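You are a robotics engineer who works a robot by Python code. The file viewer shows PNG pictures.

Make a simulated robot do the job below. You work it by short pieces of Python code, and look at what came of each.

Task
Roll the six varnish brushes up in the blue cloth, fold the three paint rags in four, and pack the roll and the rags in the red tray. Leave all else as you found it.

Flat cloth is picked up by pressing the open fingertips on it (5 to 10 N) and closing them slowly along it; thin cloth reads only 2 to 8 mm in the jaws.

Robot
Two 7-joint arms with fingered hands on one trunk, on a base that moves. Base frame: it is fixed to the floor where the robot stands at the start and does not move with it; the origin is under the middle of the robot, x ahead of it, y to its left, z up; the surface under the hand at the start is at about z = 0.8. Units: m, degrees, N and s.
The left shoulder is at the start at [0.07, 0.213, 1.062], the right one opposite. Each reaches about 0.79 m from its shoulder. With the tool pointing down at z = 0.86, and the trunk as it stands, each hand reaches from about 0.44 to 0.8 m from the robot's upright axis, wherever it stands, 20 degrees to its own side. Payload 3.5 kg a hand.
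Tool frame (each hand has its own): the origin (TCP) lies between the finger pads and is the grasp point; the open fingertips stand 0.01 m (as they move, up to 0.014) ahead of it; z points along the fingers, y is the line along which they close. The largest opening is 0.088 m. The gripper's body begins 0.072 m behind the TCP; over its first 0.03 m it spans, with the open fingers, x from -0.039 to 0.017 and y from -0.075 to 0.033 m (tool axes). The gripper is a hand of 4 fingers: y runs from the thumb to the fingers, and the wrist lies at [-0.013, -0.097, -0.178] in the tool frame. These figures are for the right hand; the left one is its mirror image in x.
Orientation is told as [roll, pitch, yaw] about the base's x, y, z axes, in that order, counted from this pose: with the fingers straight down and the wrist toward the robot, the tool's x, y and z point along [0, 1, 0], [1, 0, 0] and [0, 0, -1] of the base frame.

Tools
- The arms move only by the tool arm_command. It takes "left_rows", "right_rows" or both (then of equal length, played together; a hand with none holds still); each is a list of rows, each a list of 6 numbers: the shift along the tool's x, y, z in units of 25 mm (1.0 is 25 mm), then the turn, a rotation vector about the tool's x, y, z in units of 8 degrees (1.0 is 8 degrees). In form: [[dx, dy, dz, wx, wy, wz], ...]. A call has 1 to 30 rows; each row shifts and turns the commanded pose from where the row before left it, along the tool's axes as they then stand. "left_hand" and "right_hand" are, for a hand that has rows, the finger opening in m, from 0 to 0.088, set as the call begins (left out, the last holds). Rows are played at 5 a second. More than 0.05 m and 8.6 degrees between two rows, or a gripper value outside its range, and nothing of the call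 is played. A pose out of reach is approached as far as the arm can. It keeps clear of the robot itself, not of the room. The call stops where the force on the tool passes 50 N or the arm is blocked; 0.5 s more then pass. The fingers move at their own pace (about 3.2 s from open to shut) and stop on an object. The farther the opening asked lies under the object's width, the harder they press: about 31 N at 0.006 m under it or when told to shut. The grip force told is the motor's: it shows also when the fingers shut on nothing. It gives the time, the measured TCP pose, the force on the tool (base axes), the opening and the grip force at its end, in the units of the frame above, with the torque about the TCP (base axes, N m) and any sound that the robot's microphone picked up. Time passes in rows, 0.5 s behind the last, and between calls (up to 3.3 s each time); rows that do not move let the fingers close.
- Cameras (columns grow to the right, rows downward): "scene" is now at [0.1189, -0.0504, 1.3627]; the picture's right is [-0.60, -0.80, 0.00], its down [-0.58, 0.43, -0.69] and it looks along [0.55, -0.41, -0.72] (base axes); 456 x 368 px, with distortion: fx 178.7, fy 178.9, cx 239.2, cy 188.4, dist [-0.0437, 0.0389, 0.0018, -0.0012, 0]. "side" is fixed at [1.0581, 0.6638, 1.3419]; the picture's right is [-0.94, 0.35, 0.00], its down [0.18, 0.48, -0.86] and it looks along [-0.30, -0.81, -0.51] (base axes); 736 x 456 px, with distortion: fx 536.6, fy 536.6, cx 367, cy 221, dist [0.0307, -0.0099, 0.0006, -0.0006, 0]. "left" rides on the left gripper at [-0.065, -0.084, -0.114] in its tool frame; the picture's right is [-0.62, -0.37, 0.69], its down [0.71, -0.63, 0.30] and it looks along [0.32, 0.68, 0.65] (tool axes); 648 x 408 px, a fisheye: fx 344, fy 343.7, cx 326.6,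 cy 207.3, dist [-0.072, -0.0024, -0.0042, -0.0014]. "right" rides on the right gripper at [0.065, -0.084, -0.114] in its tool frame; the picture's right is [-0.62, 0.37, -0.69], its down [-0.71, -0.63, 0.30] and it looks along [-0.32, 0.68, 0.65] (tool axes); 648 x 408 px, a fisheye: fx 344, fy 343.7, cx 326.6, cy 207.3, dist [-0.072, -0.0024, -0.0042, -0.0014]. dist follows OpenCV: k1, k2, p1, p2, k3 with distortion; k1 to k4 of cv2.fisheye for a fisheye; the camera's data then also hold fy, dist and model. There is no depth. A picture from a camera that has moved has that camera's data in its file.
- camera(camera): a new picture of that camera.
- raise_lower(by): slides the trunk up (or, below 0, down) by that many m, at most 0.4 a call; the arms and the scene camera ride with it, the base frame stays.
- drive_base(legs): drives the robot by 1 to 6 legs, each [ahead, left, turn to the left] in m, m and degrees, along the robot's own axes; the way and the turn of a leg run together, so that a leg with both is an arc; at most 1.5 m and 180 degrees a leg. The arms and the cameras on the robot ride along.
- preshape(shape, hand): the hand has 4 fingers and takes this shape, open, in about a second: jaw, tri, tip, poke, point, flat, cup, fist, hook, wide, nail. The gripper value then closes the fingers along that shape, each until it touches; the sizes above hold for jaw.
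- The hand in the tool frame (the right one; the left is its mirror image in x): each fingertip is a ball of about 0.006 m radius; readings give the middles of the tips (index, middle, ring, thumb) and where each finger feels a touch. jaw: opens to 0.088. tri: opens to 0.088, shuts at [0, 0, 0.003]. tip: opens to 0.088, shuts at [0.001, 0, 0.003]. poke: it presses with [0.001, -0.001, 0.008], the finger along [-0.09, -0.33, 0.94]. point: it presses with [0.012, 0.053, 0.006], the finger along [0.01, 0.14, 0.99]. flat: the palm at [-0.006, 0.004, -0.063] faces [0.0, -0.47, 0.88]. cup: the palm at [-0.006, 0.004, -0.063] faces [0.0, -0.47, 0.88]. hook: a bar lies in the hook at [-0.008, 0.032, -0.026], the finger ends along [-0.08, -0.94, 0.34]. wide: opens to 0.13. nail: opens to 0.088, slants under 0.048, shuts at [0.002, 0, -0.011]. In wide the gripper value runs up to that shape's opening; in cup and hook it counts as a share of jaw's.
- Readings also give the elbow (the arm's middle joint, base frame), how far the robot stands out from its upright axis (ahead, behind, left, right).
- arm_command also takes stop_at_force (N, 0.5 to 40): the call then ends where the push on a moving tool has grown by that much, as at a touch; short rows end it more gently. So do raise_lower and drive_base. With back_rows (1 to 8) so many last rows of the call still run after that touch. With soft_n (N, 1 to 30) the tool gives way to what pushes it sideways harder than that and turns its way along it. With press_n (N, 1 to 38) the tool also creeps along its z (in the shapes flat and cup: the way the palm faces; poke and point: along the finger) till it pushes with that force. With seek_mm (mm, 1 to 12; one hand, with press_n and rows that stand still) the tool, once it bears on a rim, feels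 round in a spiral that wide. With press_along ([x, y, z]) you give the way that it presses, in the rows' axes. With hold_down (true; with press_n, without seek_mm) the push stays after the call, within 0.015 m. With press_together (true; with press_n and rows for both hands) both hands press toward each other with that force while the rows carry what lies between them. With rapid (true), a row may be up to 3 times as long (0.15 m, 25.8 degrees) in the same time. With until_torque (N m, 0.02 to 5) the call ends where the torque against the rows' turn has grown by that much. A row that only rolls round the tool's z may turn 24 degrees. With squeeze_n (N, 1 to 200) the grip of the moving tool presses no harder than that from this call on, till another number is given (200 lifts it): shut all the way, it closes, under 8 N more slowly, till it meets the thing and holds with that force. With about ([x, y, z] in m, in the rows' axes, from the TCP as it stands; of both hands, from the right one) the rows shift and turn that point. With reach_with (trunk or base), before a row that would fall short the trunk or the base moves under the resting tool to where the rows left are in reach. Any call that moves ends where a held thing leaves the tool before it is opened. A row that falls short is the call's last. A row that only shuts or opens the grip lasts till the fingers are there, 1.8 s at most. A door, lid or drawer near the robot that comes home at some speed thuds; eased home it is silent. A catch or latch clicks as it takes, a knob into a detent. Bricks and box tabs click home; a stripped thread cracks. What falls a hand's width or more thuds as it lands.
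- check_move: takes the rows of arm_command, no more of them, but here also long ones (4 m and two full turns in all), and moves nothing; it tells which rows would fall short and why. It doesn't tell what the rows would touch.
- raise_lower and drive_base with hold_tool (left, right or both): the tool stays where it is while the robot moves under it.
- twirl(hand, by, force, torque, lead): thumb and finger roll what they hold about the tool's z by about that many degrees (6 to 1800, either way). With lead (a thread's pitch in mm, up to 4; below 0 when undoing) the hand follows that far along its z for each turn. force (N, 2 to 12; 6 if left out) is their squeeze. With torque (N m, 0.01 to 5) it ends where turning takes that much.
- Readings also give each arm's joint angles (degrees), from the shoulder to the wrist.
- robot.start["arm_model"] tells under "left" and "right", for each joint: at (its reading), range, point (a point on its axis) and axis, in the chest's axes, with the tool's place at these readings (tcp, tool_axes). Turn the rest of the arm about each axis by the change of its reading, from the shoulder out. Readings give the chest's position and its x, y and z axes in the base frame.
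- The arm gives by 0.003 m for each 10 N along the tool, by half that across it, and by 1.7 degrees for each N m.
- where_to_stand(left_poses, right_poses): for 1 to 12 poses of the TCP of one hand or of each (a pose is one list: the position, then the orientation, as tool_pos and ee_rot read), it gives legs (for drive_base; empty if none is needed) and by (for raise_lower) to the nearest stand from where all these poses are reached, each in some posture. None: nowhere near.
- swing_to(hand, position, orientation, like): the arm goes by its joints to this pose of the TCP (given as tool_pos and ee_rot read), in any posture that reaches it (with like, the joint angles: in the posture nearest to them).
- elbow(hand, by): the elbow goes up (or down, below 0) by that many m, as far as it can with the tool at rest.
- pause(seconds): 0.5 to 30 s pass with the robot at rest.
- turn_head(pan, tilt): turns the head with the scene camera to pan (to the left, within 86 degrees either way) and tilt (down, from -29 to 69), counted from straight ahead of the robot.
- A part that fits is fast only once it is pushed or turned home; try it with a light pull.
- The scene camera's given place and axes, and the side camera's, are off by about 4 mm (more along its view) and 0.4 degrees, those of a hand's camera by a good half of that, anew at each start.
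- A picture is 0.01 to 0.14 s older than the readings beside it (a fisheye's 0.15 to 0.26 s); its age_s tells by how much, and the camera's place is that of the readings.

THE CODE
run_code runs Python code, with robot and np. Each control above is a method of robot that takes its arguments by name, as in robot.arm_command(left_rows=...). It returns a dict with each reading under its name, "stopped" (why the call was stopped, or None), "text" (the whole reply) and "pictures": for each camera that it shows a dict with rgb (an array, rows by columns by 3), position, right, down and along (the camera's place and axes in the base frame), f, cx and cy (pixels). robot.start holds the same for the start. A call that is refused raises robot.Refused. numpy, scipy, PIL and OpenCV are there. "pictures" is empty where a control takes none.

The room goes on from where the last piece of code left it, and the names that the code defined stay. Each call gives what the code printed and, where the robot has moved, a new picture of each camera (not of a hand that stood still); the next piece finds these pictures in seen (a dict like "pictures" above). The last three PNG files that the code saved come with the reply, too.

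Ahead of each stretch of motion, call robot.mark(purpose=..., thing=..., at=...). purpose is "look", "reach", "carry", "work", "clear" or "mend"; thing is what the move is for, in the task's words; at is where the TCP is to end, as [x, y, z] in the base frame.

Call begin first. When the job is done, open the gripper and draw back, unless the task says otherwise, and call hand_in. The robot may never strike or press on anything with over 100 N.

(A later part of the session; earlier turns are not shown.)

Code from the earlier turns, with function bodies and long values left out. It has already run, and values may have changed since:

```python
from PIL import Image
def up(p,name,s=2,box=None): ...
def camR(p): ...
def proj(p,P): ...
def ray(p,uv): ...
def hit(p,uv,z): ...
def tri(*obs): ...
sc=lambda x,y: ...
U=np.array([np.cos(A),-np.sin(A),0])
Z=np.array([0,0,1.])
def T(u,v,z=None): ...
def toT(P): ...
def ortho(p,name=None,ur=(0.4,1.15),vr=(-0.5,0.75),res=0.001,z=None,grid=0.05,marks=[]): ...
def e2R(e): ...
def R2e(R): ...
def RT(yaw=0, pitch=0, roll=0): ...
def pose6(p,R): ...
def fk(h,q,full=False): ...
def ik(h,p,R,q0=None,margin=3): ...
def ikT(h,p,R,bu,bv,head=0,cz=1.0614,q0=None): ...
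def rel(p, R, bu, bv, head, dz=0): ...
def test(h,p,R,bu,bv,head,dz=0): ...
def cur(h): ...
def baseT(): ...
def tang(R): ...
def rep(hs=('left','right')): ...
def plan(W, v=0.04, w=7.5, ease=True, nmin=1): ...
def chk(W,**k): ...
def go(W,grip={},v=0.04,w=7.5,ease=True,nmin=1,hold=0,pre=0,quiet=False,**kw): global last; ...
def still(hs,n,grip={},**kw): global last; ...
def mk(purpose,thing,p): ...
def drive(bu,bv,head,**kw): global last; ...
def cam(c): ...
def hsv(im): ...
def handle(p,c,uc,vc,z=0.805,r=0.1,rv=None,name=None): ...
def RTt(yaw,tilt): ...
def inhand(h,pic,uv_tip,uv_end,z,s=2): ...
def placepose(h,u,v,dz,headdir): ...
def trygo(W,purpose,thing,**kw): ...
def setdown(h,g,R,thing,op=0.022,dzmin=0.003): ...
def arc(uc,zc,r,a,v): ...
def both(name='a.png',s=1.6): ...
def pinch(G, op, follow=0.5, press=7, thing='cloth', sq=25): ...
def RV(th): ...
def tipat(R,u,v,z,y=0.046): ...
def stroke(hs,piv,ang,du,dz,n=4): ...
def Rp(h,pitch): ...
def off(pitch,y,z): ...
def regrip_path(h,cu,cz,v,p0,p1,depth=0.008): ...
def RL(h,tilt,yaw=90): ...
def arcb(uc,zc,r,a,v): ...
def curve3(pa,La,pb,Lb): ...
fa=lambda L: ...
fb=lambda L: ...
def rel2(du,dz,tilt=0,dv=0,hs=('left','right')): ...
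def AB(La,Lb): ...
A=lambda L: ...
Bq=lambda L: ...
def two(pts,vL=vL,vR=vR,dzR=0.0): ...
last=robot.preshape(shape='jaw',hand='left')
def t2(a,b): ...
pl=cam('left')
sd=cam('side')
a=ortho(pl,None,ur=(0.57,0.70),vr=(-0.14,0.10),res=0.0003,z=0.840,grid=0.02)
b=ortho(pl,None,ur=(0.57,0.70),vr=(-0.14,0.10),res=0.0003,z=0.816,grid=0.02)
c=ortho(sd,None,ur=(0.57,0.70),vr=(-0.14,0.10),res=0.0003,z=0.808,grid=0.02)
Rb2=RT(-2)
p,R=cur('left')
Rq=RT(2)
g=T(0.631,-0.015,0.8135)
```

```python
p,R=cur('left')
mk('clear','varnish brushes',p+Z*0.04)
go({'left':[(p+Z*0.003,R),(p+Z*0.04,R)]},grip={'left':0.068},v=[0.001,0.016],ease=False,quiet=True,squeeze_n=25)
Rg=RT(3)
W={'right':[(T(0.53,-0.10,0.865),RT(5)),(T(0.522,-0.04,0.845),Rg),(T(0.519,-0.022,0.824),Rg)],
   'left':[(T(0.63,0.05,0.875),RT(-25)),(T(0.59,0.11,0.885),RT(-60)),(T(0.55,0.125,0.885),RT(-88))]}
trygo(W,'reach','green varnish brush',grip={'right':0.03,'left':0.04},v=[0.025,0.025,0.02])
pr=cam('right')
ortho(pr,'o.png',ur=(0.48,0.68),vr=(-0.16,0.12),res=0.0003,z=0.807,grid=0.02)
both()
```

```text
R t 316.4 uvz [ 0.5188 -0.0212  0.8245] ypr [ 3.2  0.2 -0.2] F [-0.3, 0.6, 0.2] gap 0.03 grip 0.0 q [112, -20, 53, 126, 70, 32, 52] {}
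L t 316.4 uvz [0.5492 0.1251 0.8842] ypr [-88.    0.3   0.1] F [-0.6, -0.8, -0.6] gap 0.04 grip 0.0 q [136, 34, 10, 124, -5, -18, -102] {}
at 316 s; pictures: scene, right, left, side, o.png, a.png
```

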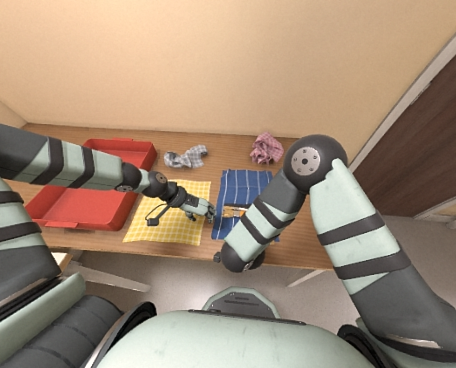

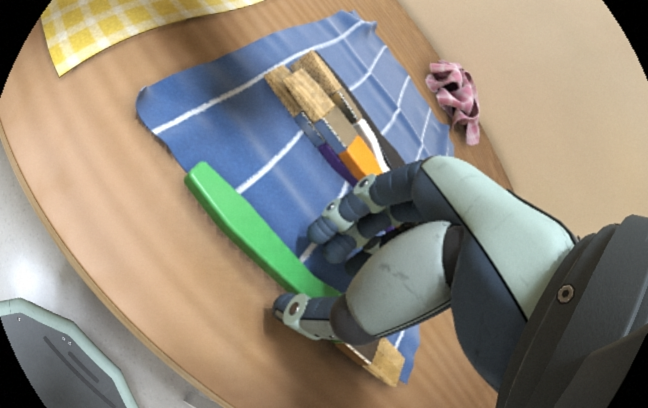

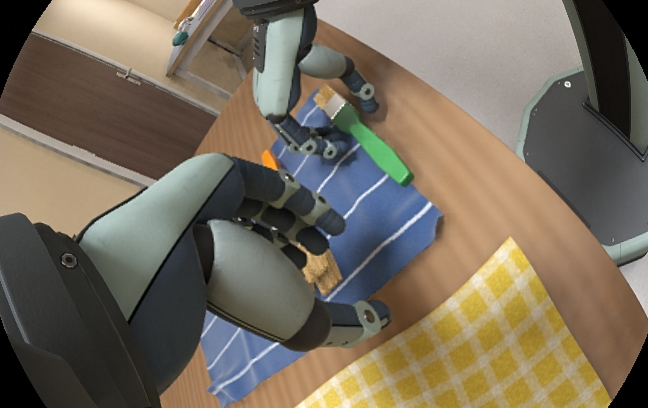

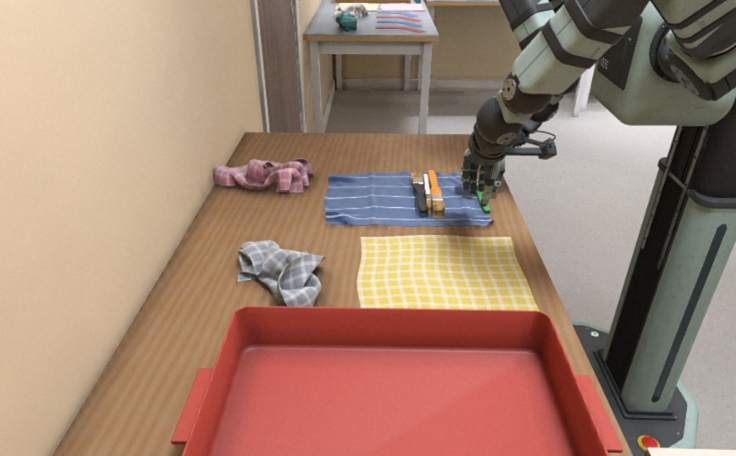

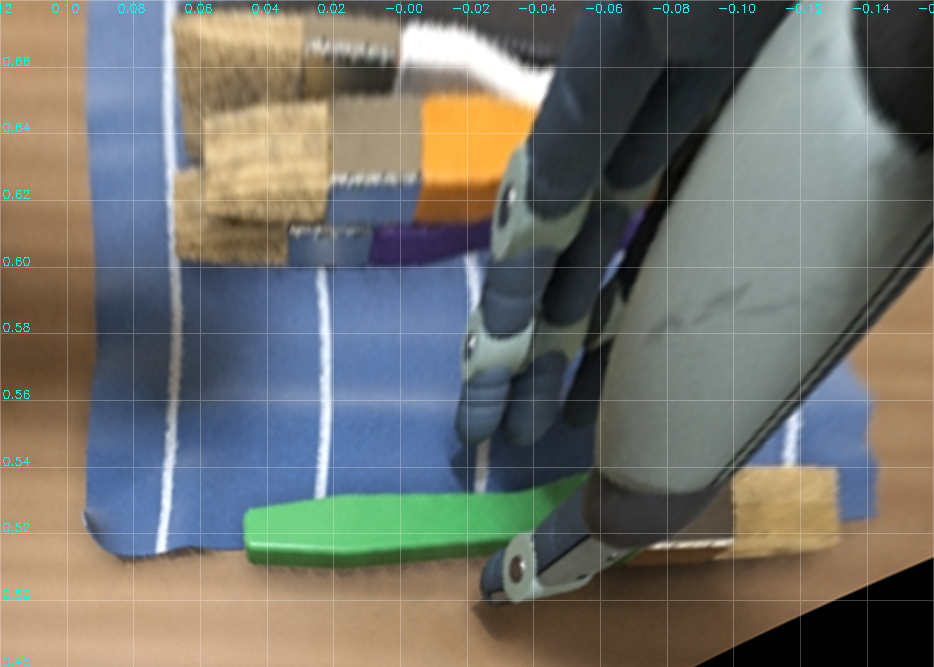

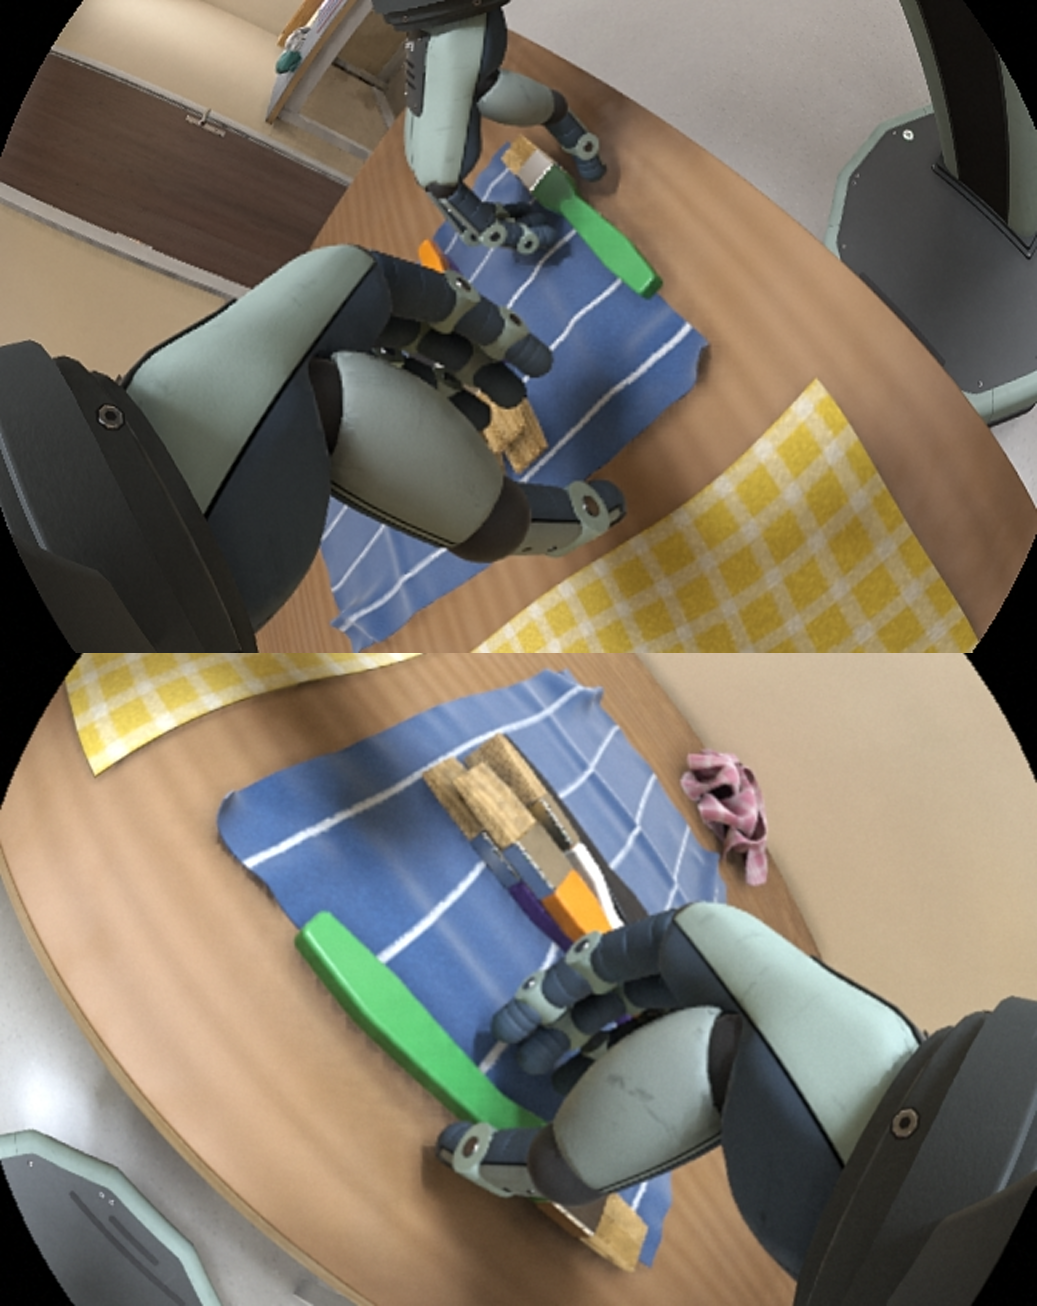

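```python
g=T(0.5205,-0.021,0.8106)
go({'right':[(g,Rg)]},v=0.004,stop_at_force=3,ease=False)
still(['right'],4,grip={'right':0.0},squeeze_n=10)
gk=[k for k in last if 'right' in k and ('gap' in k or 'open' in k)][0]
if last[gk]>0.008:
    W={'right':[(g+Z*0.025+U*0.004,Rg),(T(0.58,-0.008,0.852),Rg),(T(0.616,-0.003,0.845),Rg)]}
    trygo(W,'carry','green varnish brush',v=0.016)
up(cam('side'),'s.png',6,(370,150,510,240))
both()
```

```text
R t 317.7 uvz [ 0.5206 -0.0205  0.8099] ypr [ 2.7 -0.4  0.2] F [-0.4, 0.4, 0.6] gap 0.03 grip 0.0 q [108, -19, 52, 124, 71, 34, 51] {}
R t 319.7 uvz [ 0.5206 -0.0202  0.8102] ypr [ 2.7 -0.3  0.2] F [0.5, 0.7, 2.2] gap 0.0092 grip 10.3 q [108, -20, 52, 124, 71, 34, 51] {'right_touch': [[0.0062, 0.0102, 0.0043], [-0.0083, 0.0055, 0.0034], [-0.0242, 0.0028, 0.0011], [-0.0001, -0.0073, 0.0034]]}
R t 321.8 uvz [ 0.616  -0.0031  0.845 ] ypr [ 3.1 -0.   0. ] F [-0.8, 0.3, -0.1] gap 0.0092 grip 10.2 q [112, -8, 53, 109, 59, 26, 22] {'right_touch': [[0.005, 0.0109, 0.0045], [-0.0081, 0.0052, 0.0025], [-0.0233, 0.0032, 0.0], [-0.0003, -0.008, 0.0029]]}
at 322 s; pictures: scene, right, side, s.png, a.png
```

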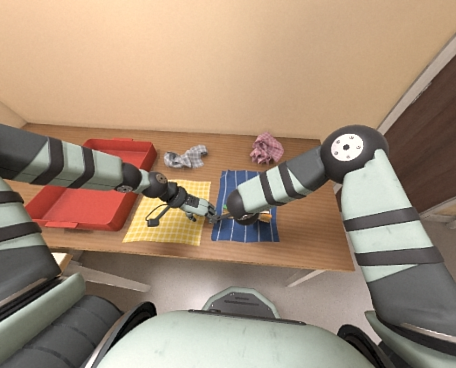

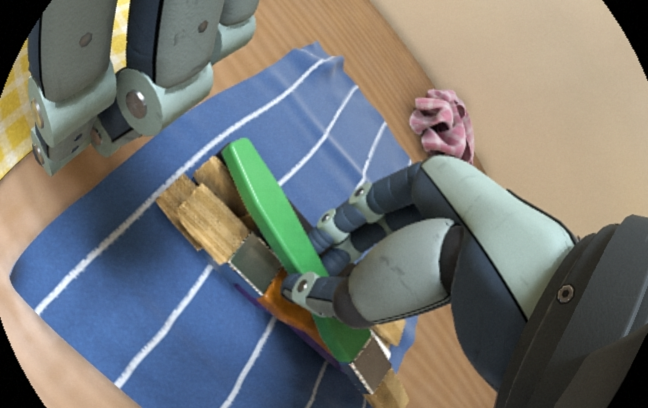

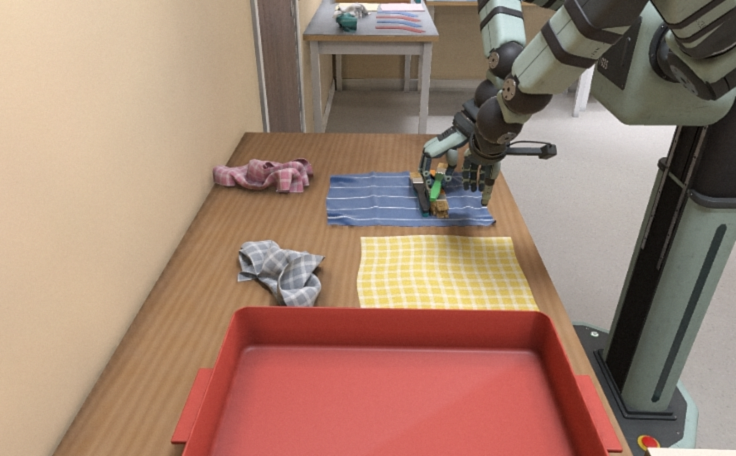

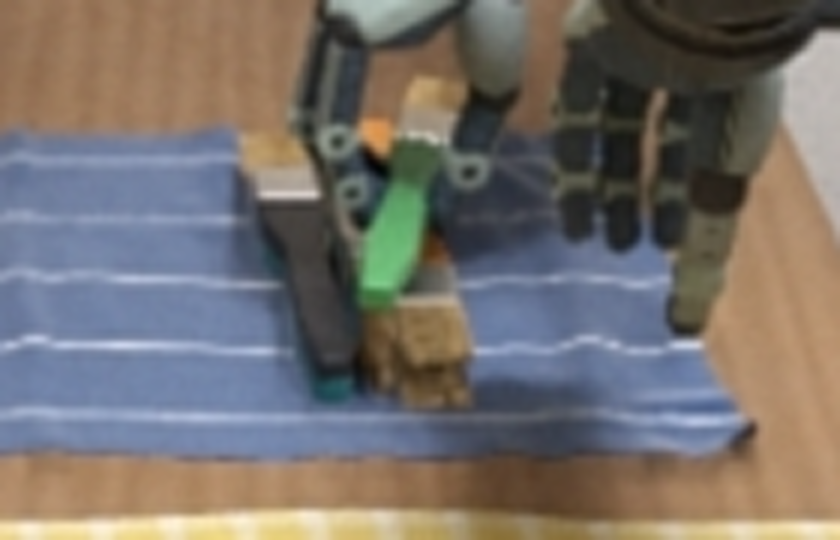

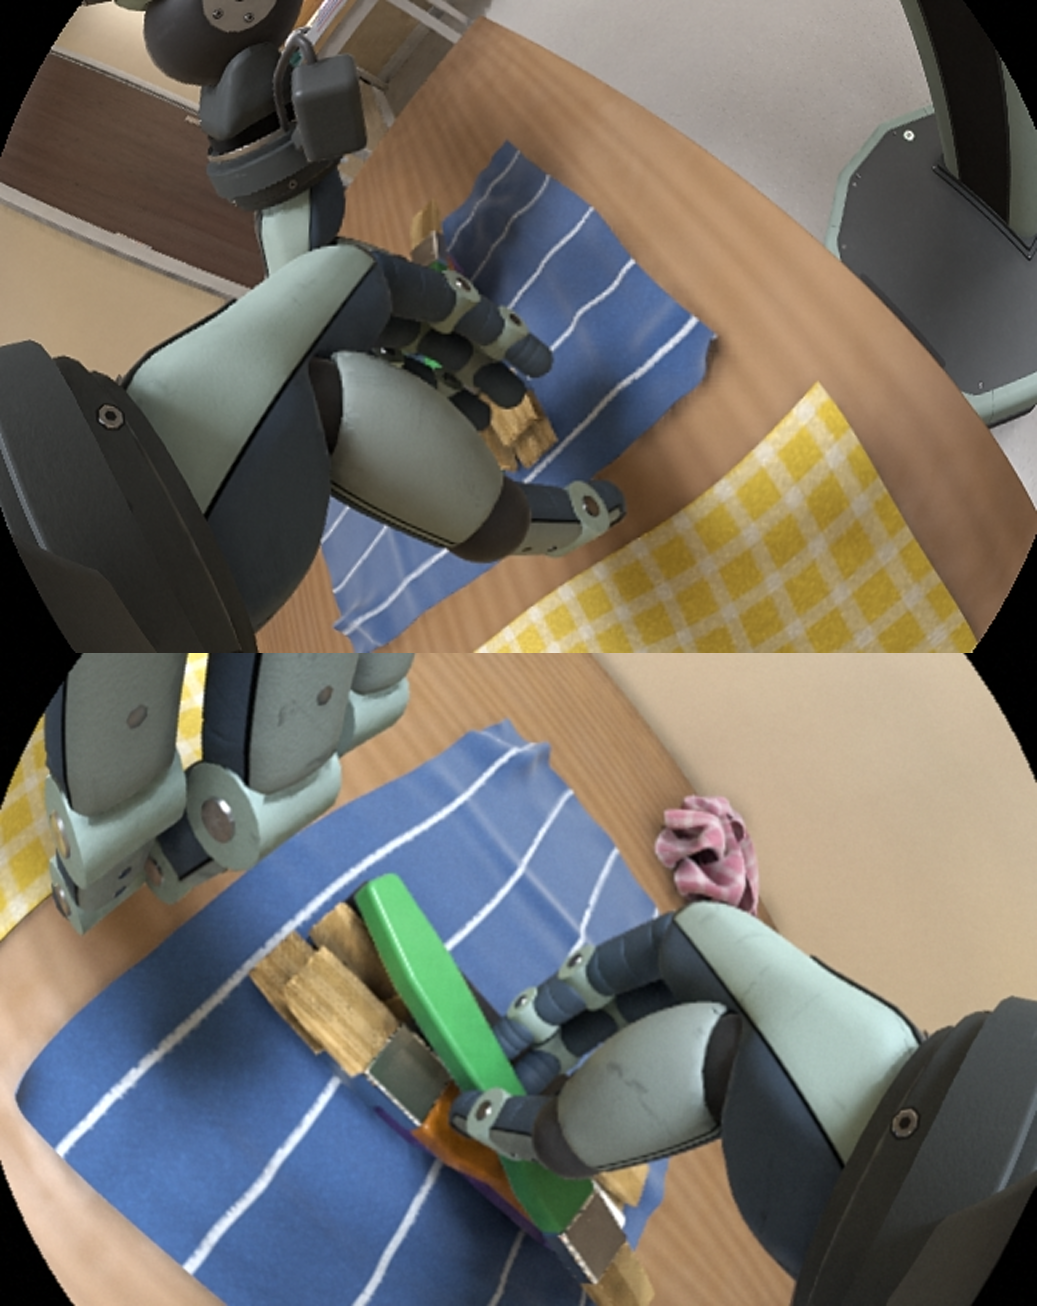

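```python
pr=cam('right')
a=ortho(pr,None,ur=(0.56,0.68),vr=(-0.14,0.10),res=0.0003,z=0.8435,grid=0.02)
b=ortho(pr,None,ur=(0.56,0.68),vr=(-0.14,0.10),res=0.0003,z=0.8195,grid=0.02)
Image.fromarray(np.vstack([a,b])).save('o.png')
```

```text
at 322 s; pictures: o.png
```

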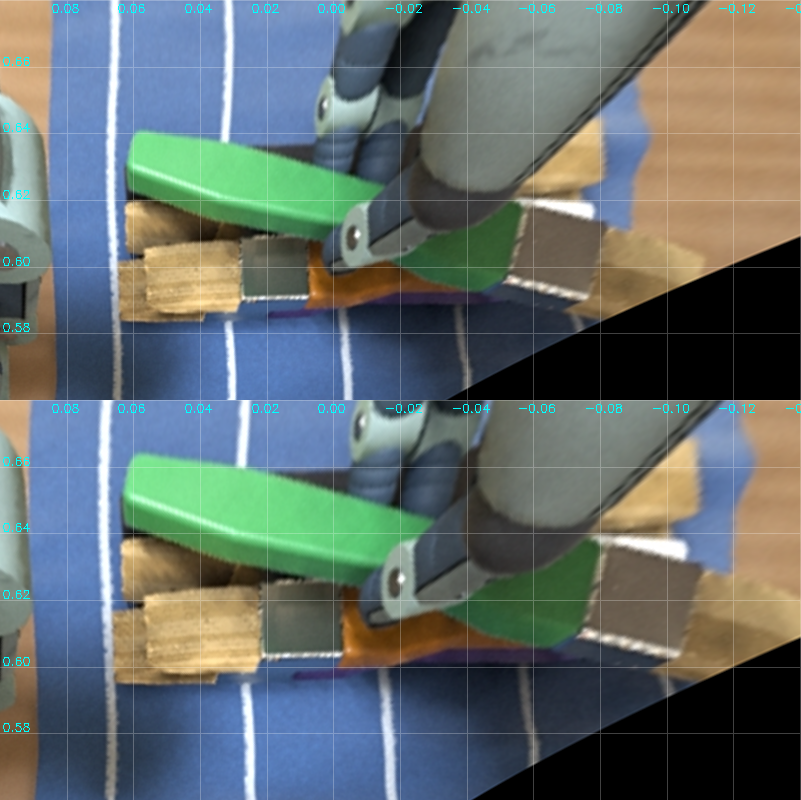

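```python
Rg2=RT(20)
g=T(0.6135,-0.002,0.8305)
ok=trygo({'right':[(g+Z*0.008,Rg2)]},'carry','green varnish brush',v=0.005,w=5)
if ok:
    go({'right':[(g-Z*0.002,Rg2)]},v=0.003,stop_at_force=2,ease=False)
    up(cam('side'),'s0.png',6,(370,150,510,240))
    p,R=cur('right')
    mk('clear','green varnish brush',p+Z*0.04)
    go({'right':[(p+Z*0.001,R),(p+Z*0.035,R)]},grip={'right':0.024},v=[0.0003,0.014],ease=False)
up(cam('side'),'s.png',6,(370,150,510,240))
both()
```

```text
R t 323.1 uvz [ 0.613  -0.0025  0.8391] ypr [19.9  0.1  0.1] F [-0.3, 0.4, -0.2] gap 0.0092 grip 10.3 q [113, -2, 49, 113, 43, 30, -2] {'right_touch': [[0.0047, 0.0111, 0.0033], [-0.0075, 0.0052, 0.0035], [-0.0225, 0.003, 0.0013], [0.0004, -0.0074, 0.0028]]}
STOPPED: stopped in row 4 (right hand): the force on the tool changed by as much as was asked; the commanded pose now lies on the row's line, as far along as the tool got
R t 324.3 uvz [ 0.614  -0.0015  0.8343] ypr [19.8  0.1  0.2] F [-0.4, 0.6, -0.2] gap 0.0092 grip 10.0 q [112, -2, 49, 112, 42, 31, -2] {'right_touch': [[0.005, 0.0091, 0.0025], [-0.0077, 0.006, 0.0032], [-0.0237, 0.0028, 0.0012], [-0.0003, -0.0077, 0.003]]}
R t 327.1 uvz [ 0.6131 -0.0016  0.8695] ypr [19.8 -0.  -0.2] F [-0.7, 0.7, 0.0] gap 0.0242 grip 0.1 q [117, -1, 52, 115, 45, 26, 0] {}
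at 327 s; pictures: scene, right, side, s0.png, s.png, a.png
```

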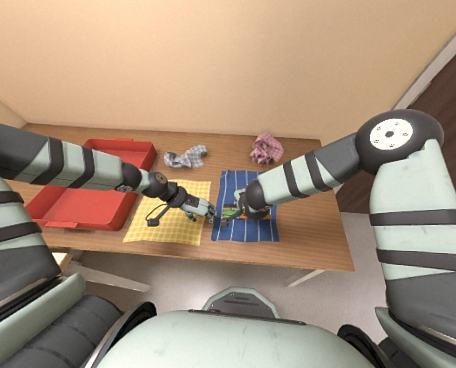

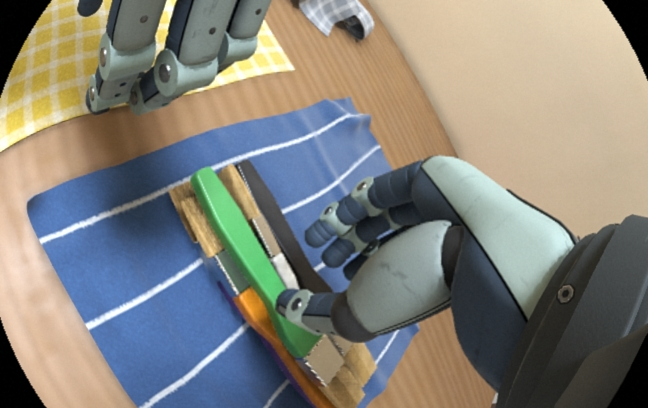

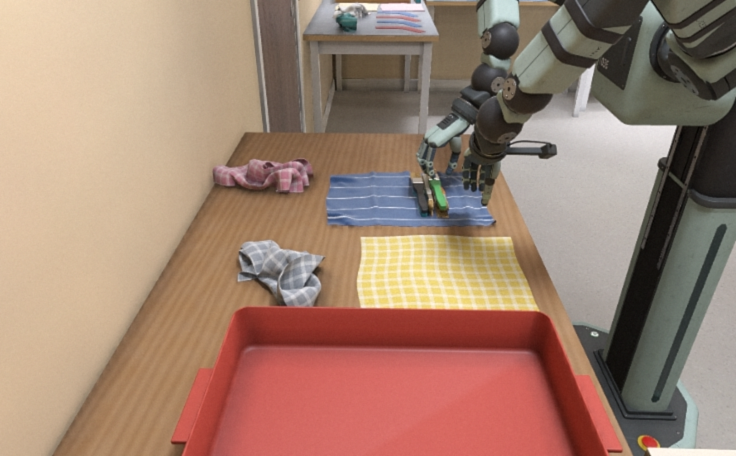

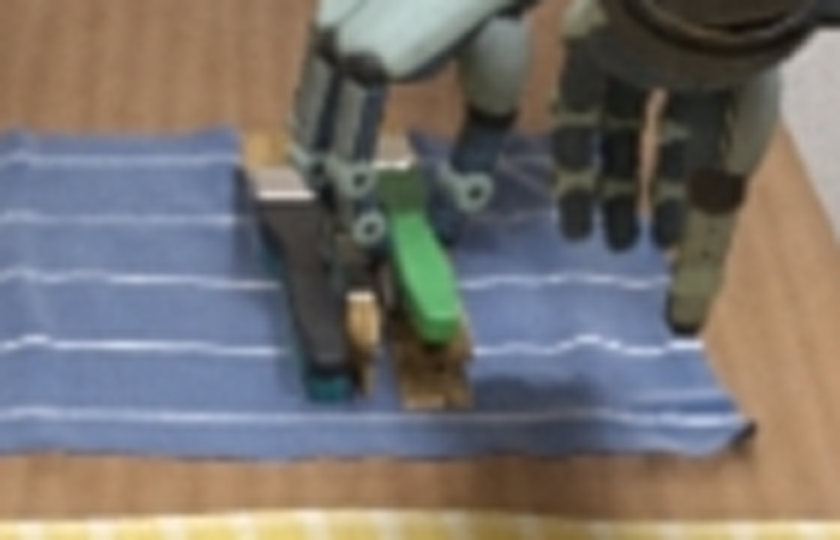

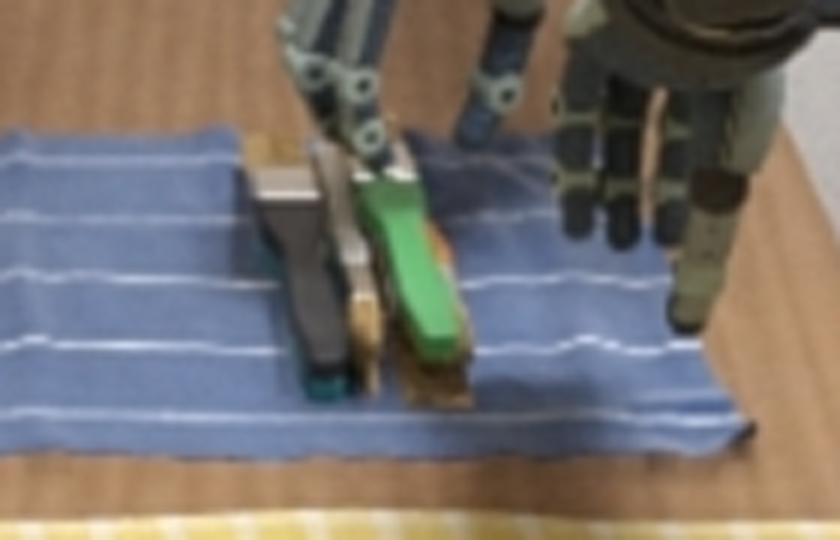

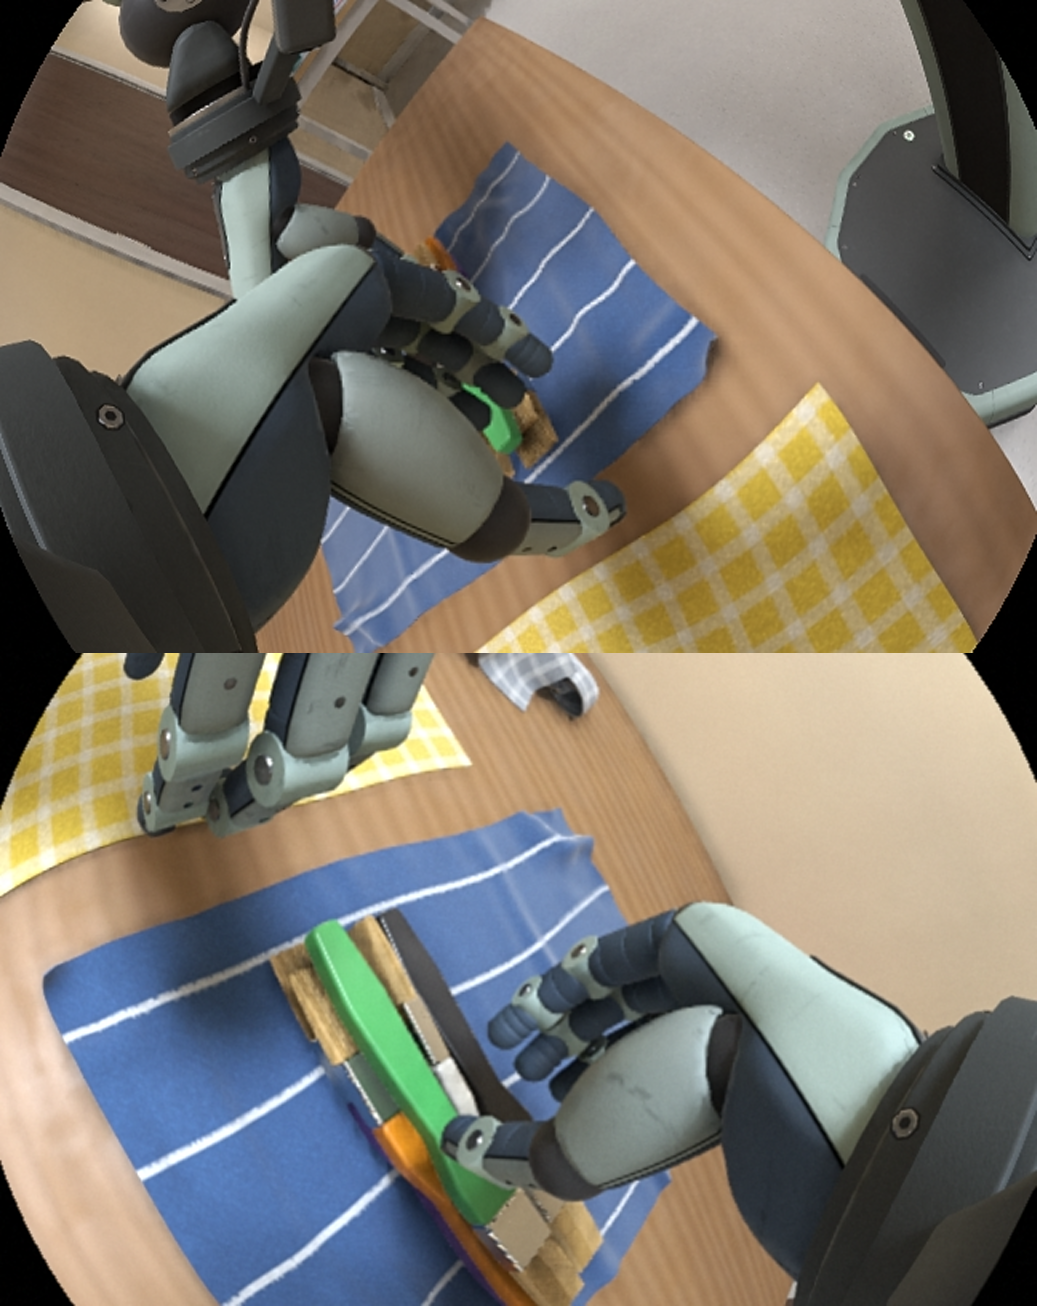

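```python
print([ (j['range']) for j in robot.start['arm_model']['right']['joints']] if 'joints' in robot.start['arm_model']['right'] else robot.start['arm_model']['right'].keys())
mk('reach','blue cloth: near edge',T(0.53,-0.108,0.84))
last=robot.preshape(shape='tip',hand='right');last=robot.preshape(shape='tip',hand='left')
W={'right':[(T(0.59,-0.06,0.875),RV(-4)@RT(50)),(T(0.535,-0.108,0.842),RL('right',-12,90))],
   'left':[(T(0.535,0.10,0.868),RL('left',-6,90)),(T(0.521,0.063,0.842),RL('left',-12,90))]}
trygo(W,'reach','blue cloth: near edge',grip={'right':0.036,'left':0.036},v=0.02)
pl,pr=cam('left'),cam('right')
a=ortho(pl,None,ur=(0.47,0.68),vr=(-0.17,0.13),res=0.0005,z=0.80,grid=0.02)
b=ortho(pr,None,ur=(0.47,0.68),vr=(-0.17,0.13),res=0.0005,z=0.80,grid=0.02)
Image.fromarray(np.hstack([a,b])).save('o.png')
```

```text
dict_keys(['at', 'range', 'point', 'axis', 'slides', 'tcp', 'tool_axes'])
R t 332.5 uvz [ 0.5349 -0.1089  0.8418] ypr [ 90.4   0.3 -12. ] F [-0.5, 0.6, -0.4] gap 0.0362 grip 0.1 q [117, 33, 29, 130, 2, 9, -110] {}
L t 332.5 uvz [0.5205 0.0631 0.8426] ypr [-90.   -0.   11.9] F [-0.8, -1.2, -0.2] gap 0.0364 grip 0.0 q [123, 28, 16, 134, -10, 11, -111] {}
at 332 s; pictures: scene, right, left, side, o.png
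```

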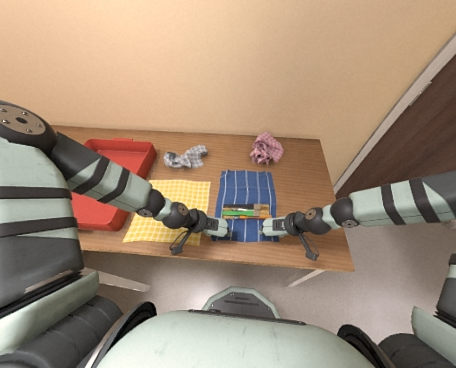

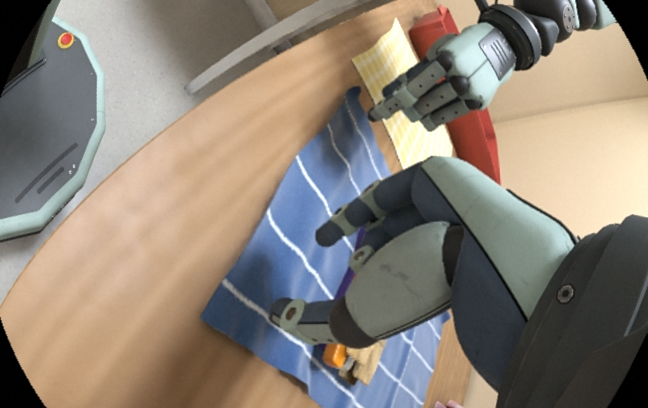

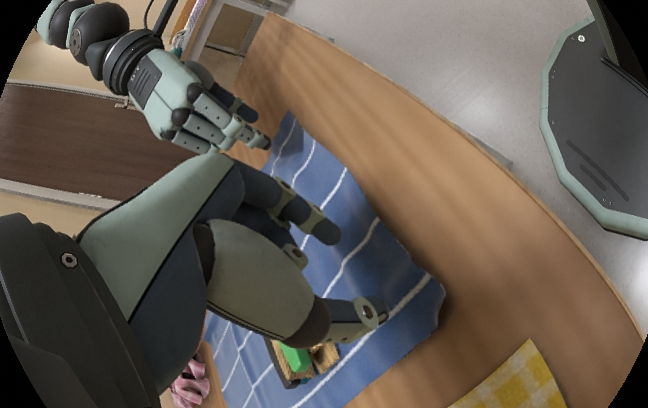

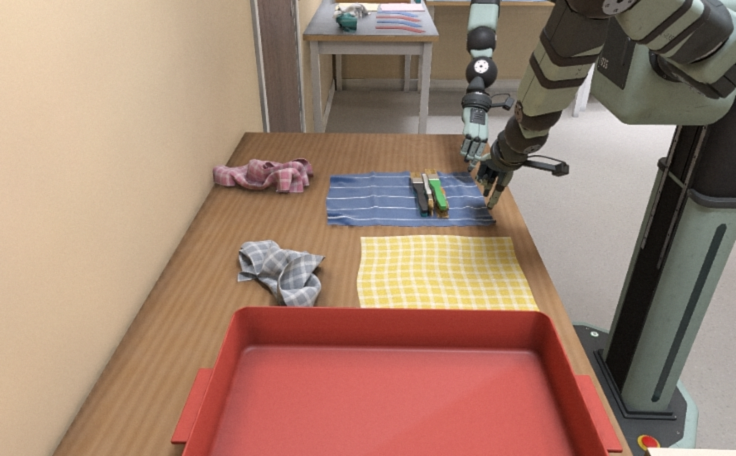

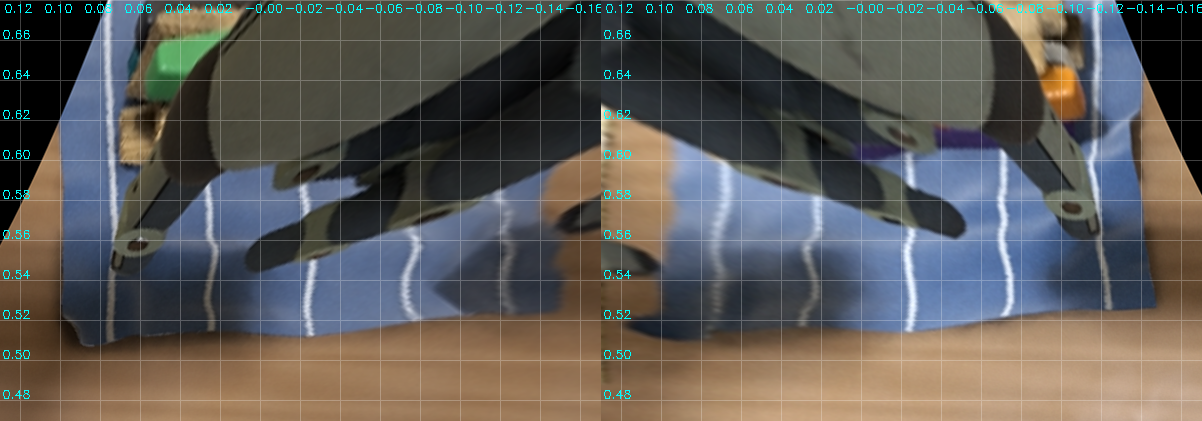

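```python
G={'left':(T(0.520,0.057,0.8105),RL('left',-12,90)),'right':(T(0.534,-0.107,0.8105),RL('right',-12,90))}
mk('work','blue cloth: pinch the near edge',G['left'][0])
pinch(G,0.036,follow=0.42)
W={h:[(cur(h)[0]+Z*0.012+U*0.001,RL(h,-10,90)),(cur(h)[0]+Z*0.04+U*0.016,RL(h,-2,90))] for h in ('left','right')}
trygo(W,'work','blue cloth: lay the near edge over the brushes',v=[0.007,0.012])
up(cam('side'),'s.png',6,(380,140,520,240))
both()
```

```text
L t 335.0 uvz [0.5205 0.0558 0.8085] ypr [-90.1   0.1  12. ] F [-2.0, 0.9, 8.2] gap 0.0356 grip 0.0 q [115, 26, 17, 130, -12, 14, -113] {'left_touch': [[-0.0034, 0.0251, 0.0105], None, None, [-0.0027, -0.0289, 0.01]]}
R t 335.0 uvz [ 0.5344 -0.1065  0.8088] ypr [ 89.8  -0.  -12.1] F [-2.0, 0.5, 6.0] gap 0.0368 grip 0.0 q [110, 31, 29, 126, -1, 12, -113] {'right_touch': [[0.0032, 0.0262, 0.0098], None, None, [0.003, -0.028, 0.0101]]}
L t 337.5 uvz [0.5212 0.0392 0.807 ] ypr [-90.   -0.1  11.9] F [-1.1, -0.7, -0.5] gap 0.0 grip 19.7 q [114, 24, 20, 129, -12, 16, -110] {}
R t 337.5 uvz [ 0.5353 -0.0894  0.8088] ypr [ 89.8  -0.  -12.2] F [-0.1, 0.5, 4.8] gap 0.0 grip 24.6 q [110, 28, 31, 126, -1, 14, -110] {'right_touch': [[0.0047, 0.0052, 0.0093], None, None, None]}
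left [[-0.0049, -0.0155, -0.0056], [0.0065, -0.0029, -0.0425], [0.0214, -0.0066, -0.0489], [0.0054, 0.0068, -0.0026]]
right [[0.0019, 0.0014, 0.0031], [-0.0072, -0.0029, -0.0411], [-0.0209, -0.0052, -0.0473], [-0.004, -0.004, 0.0026]]
L t 339.4 uvz [0.5375 0.0391 0.8461] ypr [-89.9   0.    2.2] F [-0.4, -0.8, -0.4] gap 0.0 grip 3.0 q [123, 23, 21, 124, -7, -3, -97] {}
R t 339.4 uvz [ 0.5509 -0.0897  0.8469] ypr [90.2 -0.2 -1.7] F [-0.6, 0.5, -0.2] gap 0.0 grip 3.0 q [117, 27, 33, 120, 5, -6, -98] {}
at 340 s; pictures: scene, right, left, side, s.png, a.png
```

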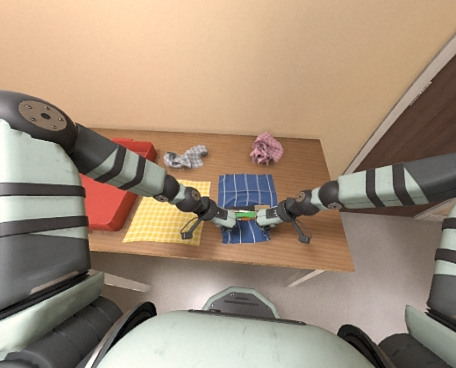

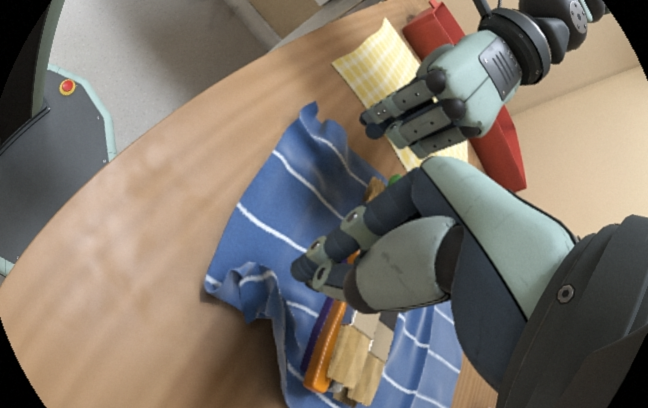

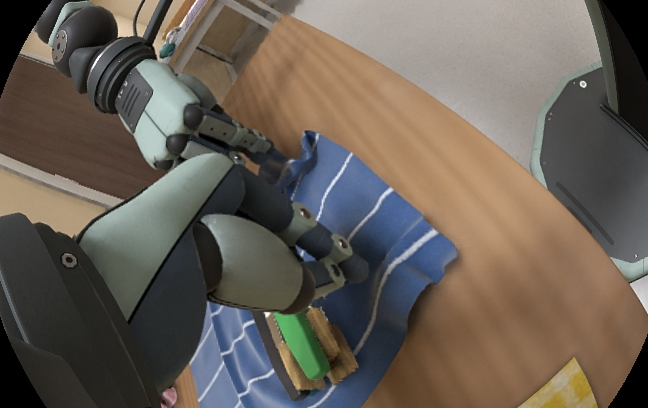

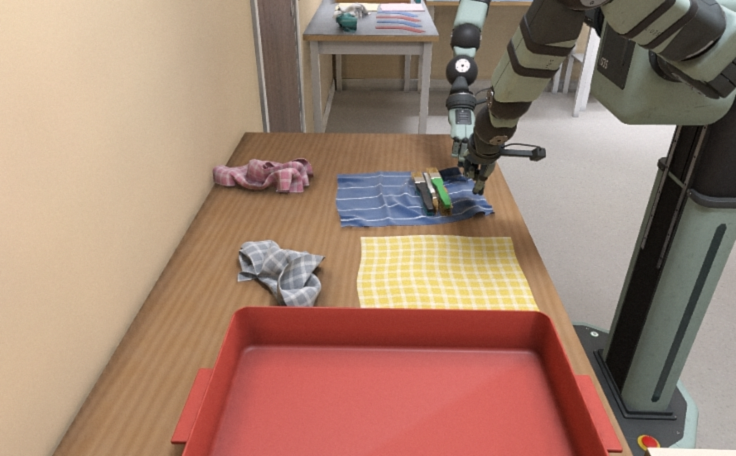

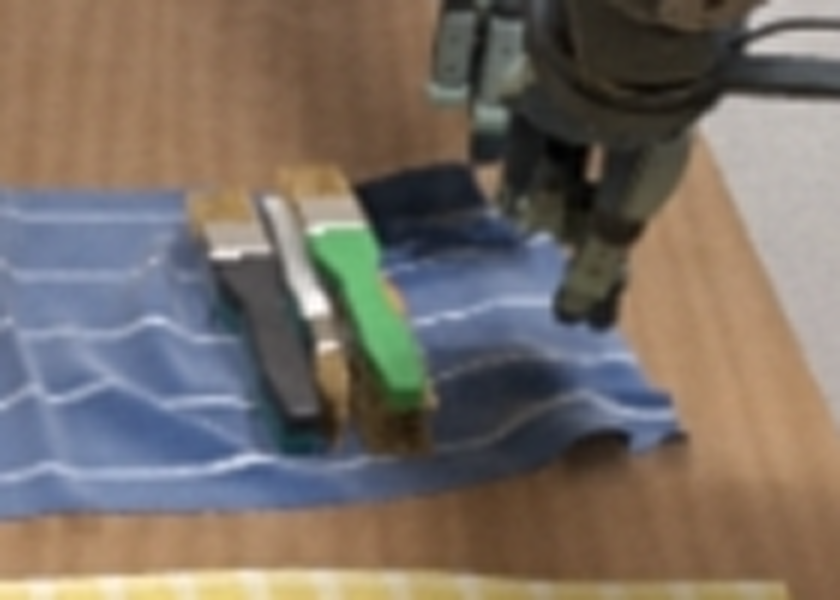

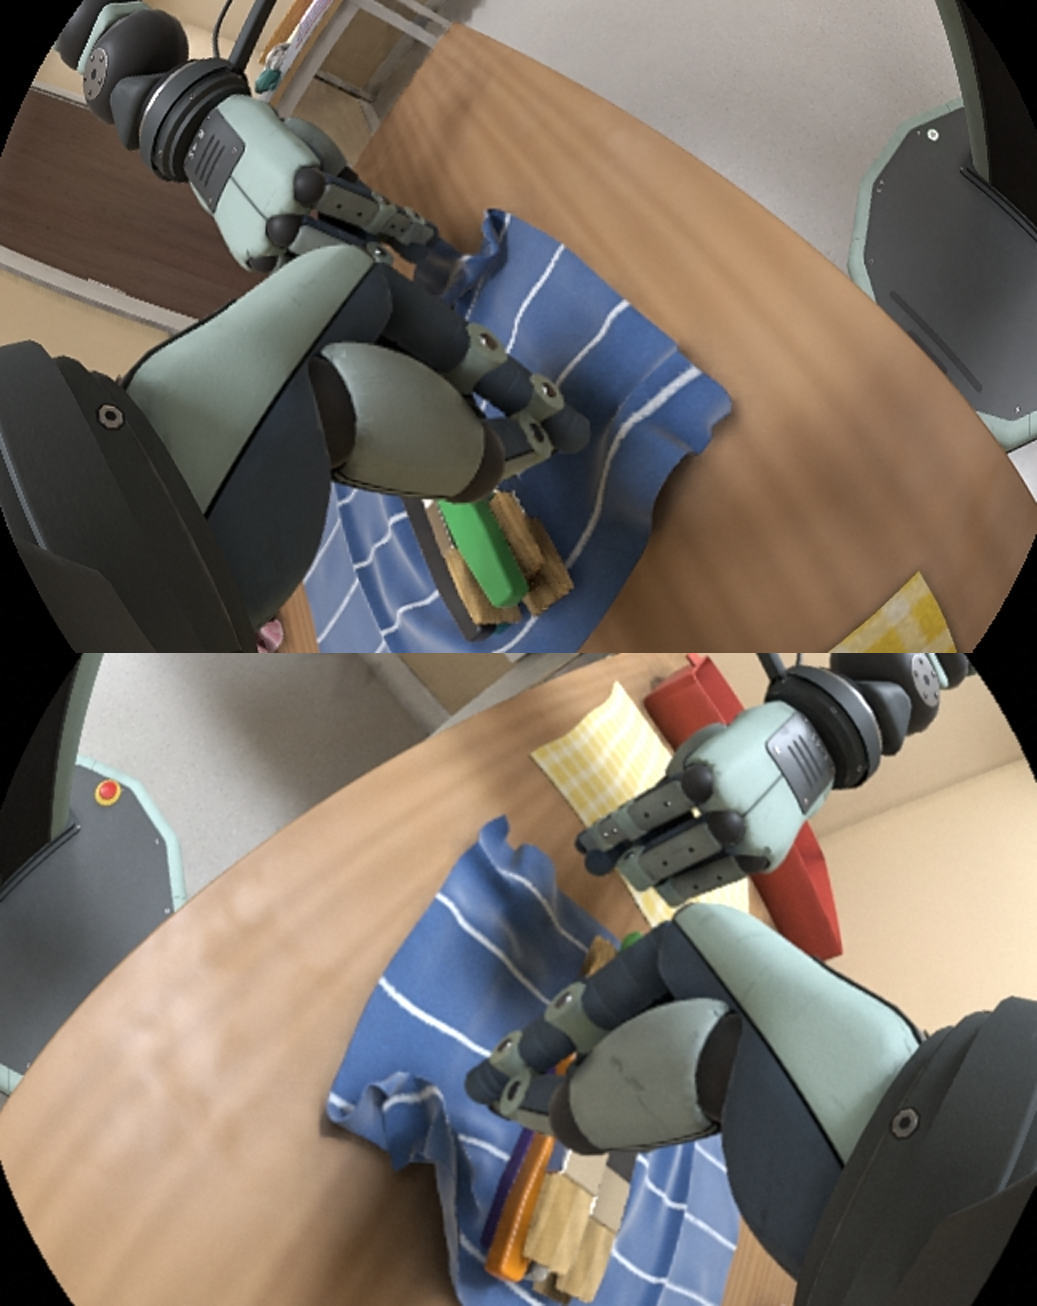

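```python
print(last['text'][:1500])
print(robot.start['arm_model']['right']['range'])
ps={n:cam(n) for n in ['scene','side','left','right']}
a=ortho(ps['scene'],None,ur=(0.46,0.88),vr=(-0.2,0.16),res=0.0007,z=0.803)
b=ortho(ps['side'],None,ur=(0.46,0.88),vr=(-0.2,0.16),res=0.0007,z=0.803)
Image.fromarray(np.hstack([a,b])).save('o.png')
a=ortho(ps['left'],None,ur=(0.47,0.72),vr=(-0.17,0.13),res=0.0005,z=0.80,grid=0.02)
b=ortho(ps['right'],None,ur=(0.47,0.72),vr=(-0.17,0.13),res=0.0005,z=0.80,grid=0.02)
Image.fromarray(np.hstack([a,b])).save('o2.png')
up(ps['right'],'r.png',4,(190,200,440,408))
```

```text
t: 339.4
left_tool_pos: [0.5144, -0.1606, 0.8461]
left_ee_rot: [2.2, 0.0, -111.4]
left_contact_force: [-0.4, -0.8, -0.4]
left_torque: [0.08, -0.03, -0.02]
left_finger_gap: 0.0
left_gripper_force: 3.0
left_shape: tip
left_fingertips: [[-0.0036, -0.0051, -0.0004], [0.0077, -0.0028, -0.0419], [0.0209, -0.0053, -0.0486], [0.0049, 0.0019, -0.0012]]
left_joint angles: [122.6, 22.8, 21.1, 124.4, -7.2, -2.7, -96.8]
left_elbow: [0.5612, 0.0851, 1.2749]
right_tool_pos: [0.4797, -0.2854, 0.8469]
right_ee_rot: [-1.7, 0.2, 68.7]
right_contact_force: [-0.6, 0.5, -0.2]
right_torque: [-0.03, -0.06, -0.08]
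right_finger_gap: 0.0
right_gripper_force: 3.0
right_shape: tip
right_fingertips: [[0.0027, -0.0067, 0.0005], [-0.0083, -0.001, -0.0417], [-0.0209, -0.005, -0.0495], [-0.0047, 0.0048, -0.0013]]
right_joint angles: [117.1, 27.3, 32.9, 120.1, 4.6, -5.6, -97.6]
right_elbow: [0.3212, -0.5211, 1.2501]
left joints allow a turn about the tool's z of: [100.0, -50.0]
right joints allow a turn about the tool's z of: [60.0, -100.0]
trunk travel left (down, up): [-0.712, 0.128]
robot x, y, heading: [0.1447, -0.0949, -21.9]
stands out: [0.43, 0.26, 0.39, 0.41]
chest position: [0.1514, -0.0922, 1.1492]
chest axes: [[0.9278, -0.3732, -0.0032], [0.3732, 0.9278, 0.0], [0.003, -0.0012, 1.0]]
head pan, tilt: [5.0, 55.0]
[[-66.0, 170.0], [-23.0, 147.0], [-147.0, 147.0], [2.0, 144.0], [-84.0, 84.0], [-115.0, 115.0], [-172.0, 172.0]]
at 340 s; pictures: o.png, o2.png, r.png
```

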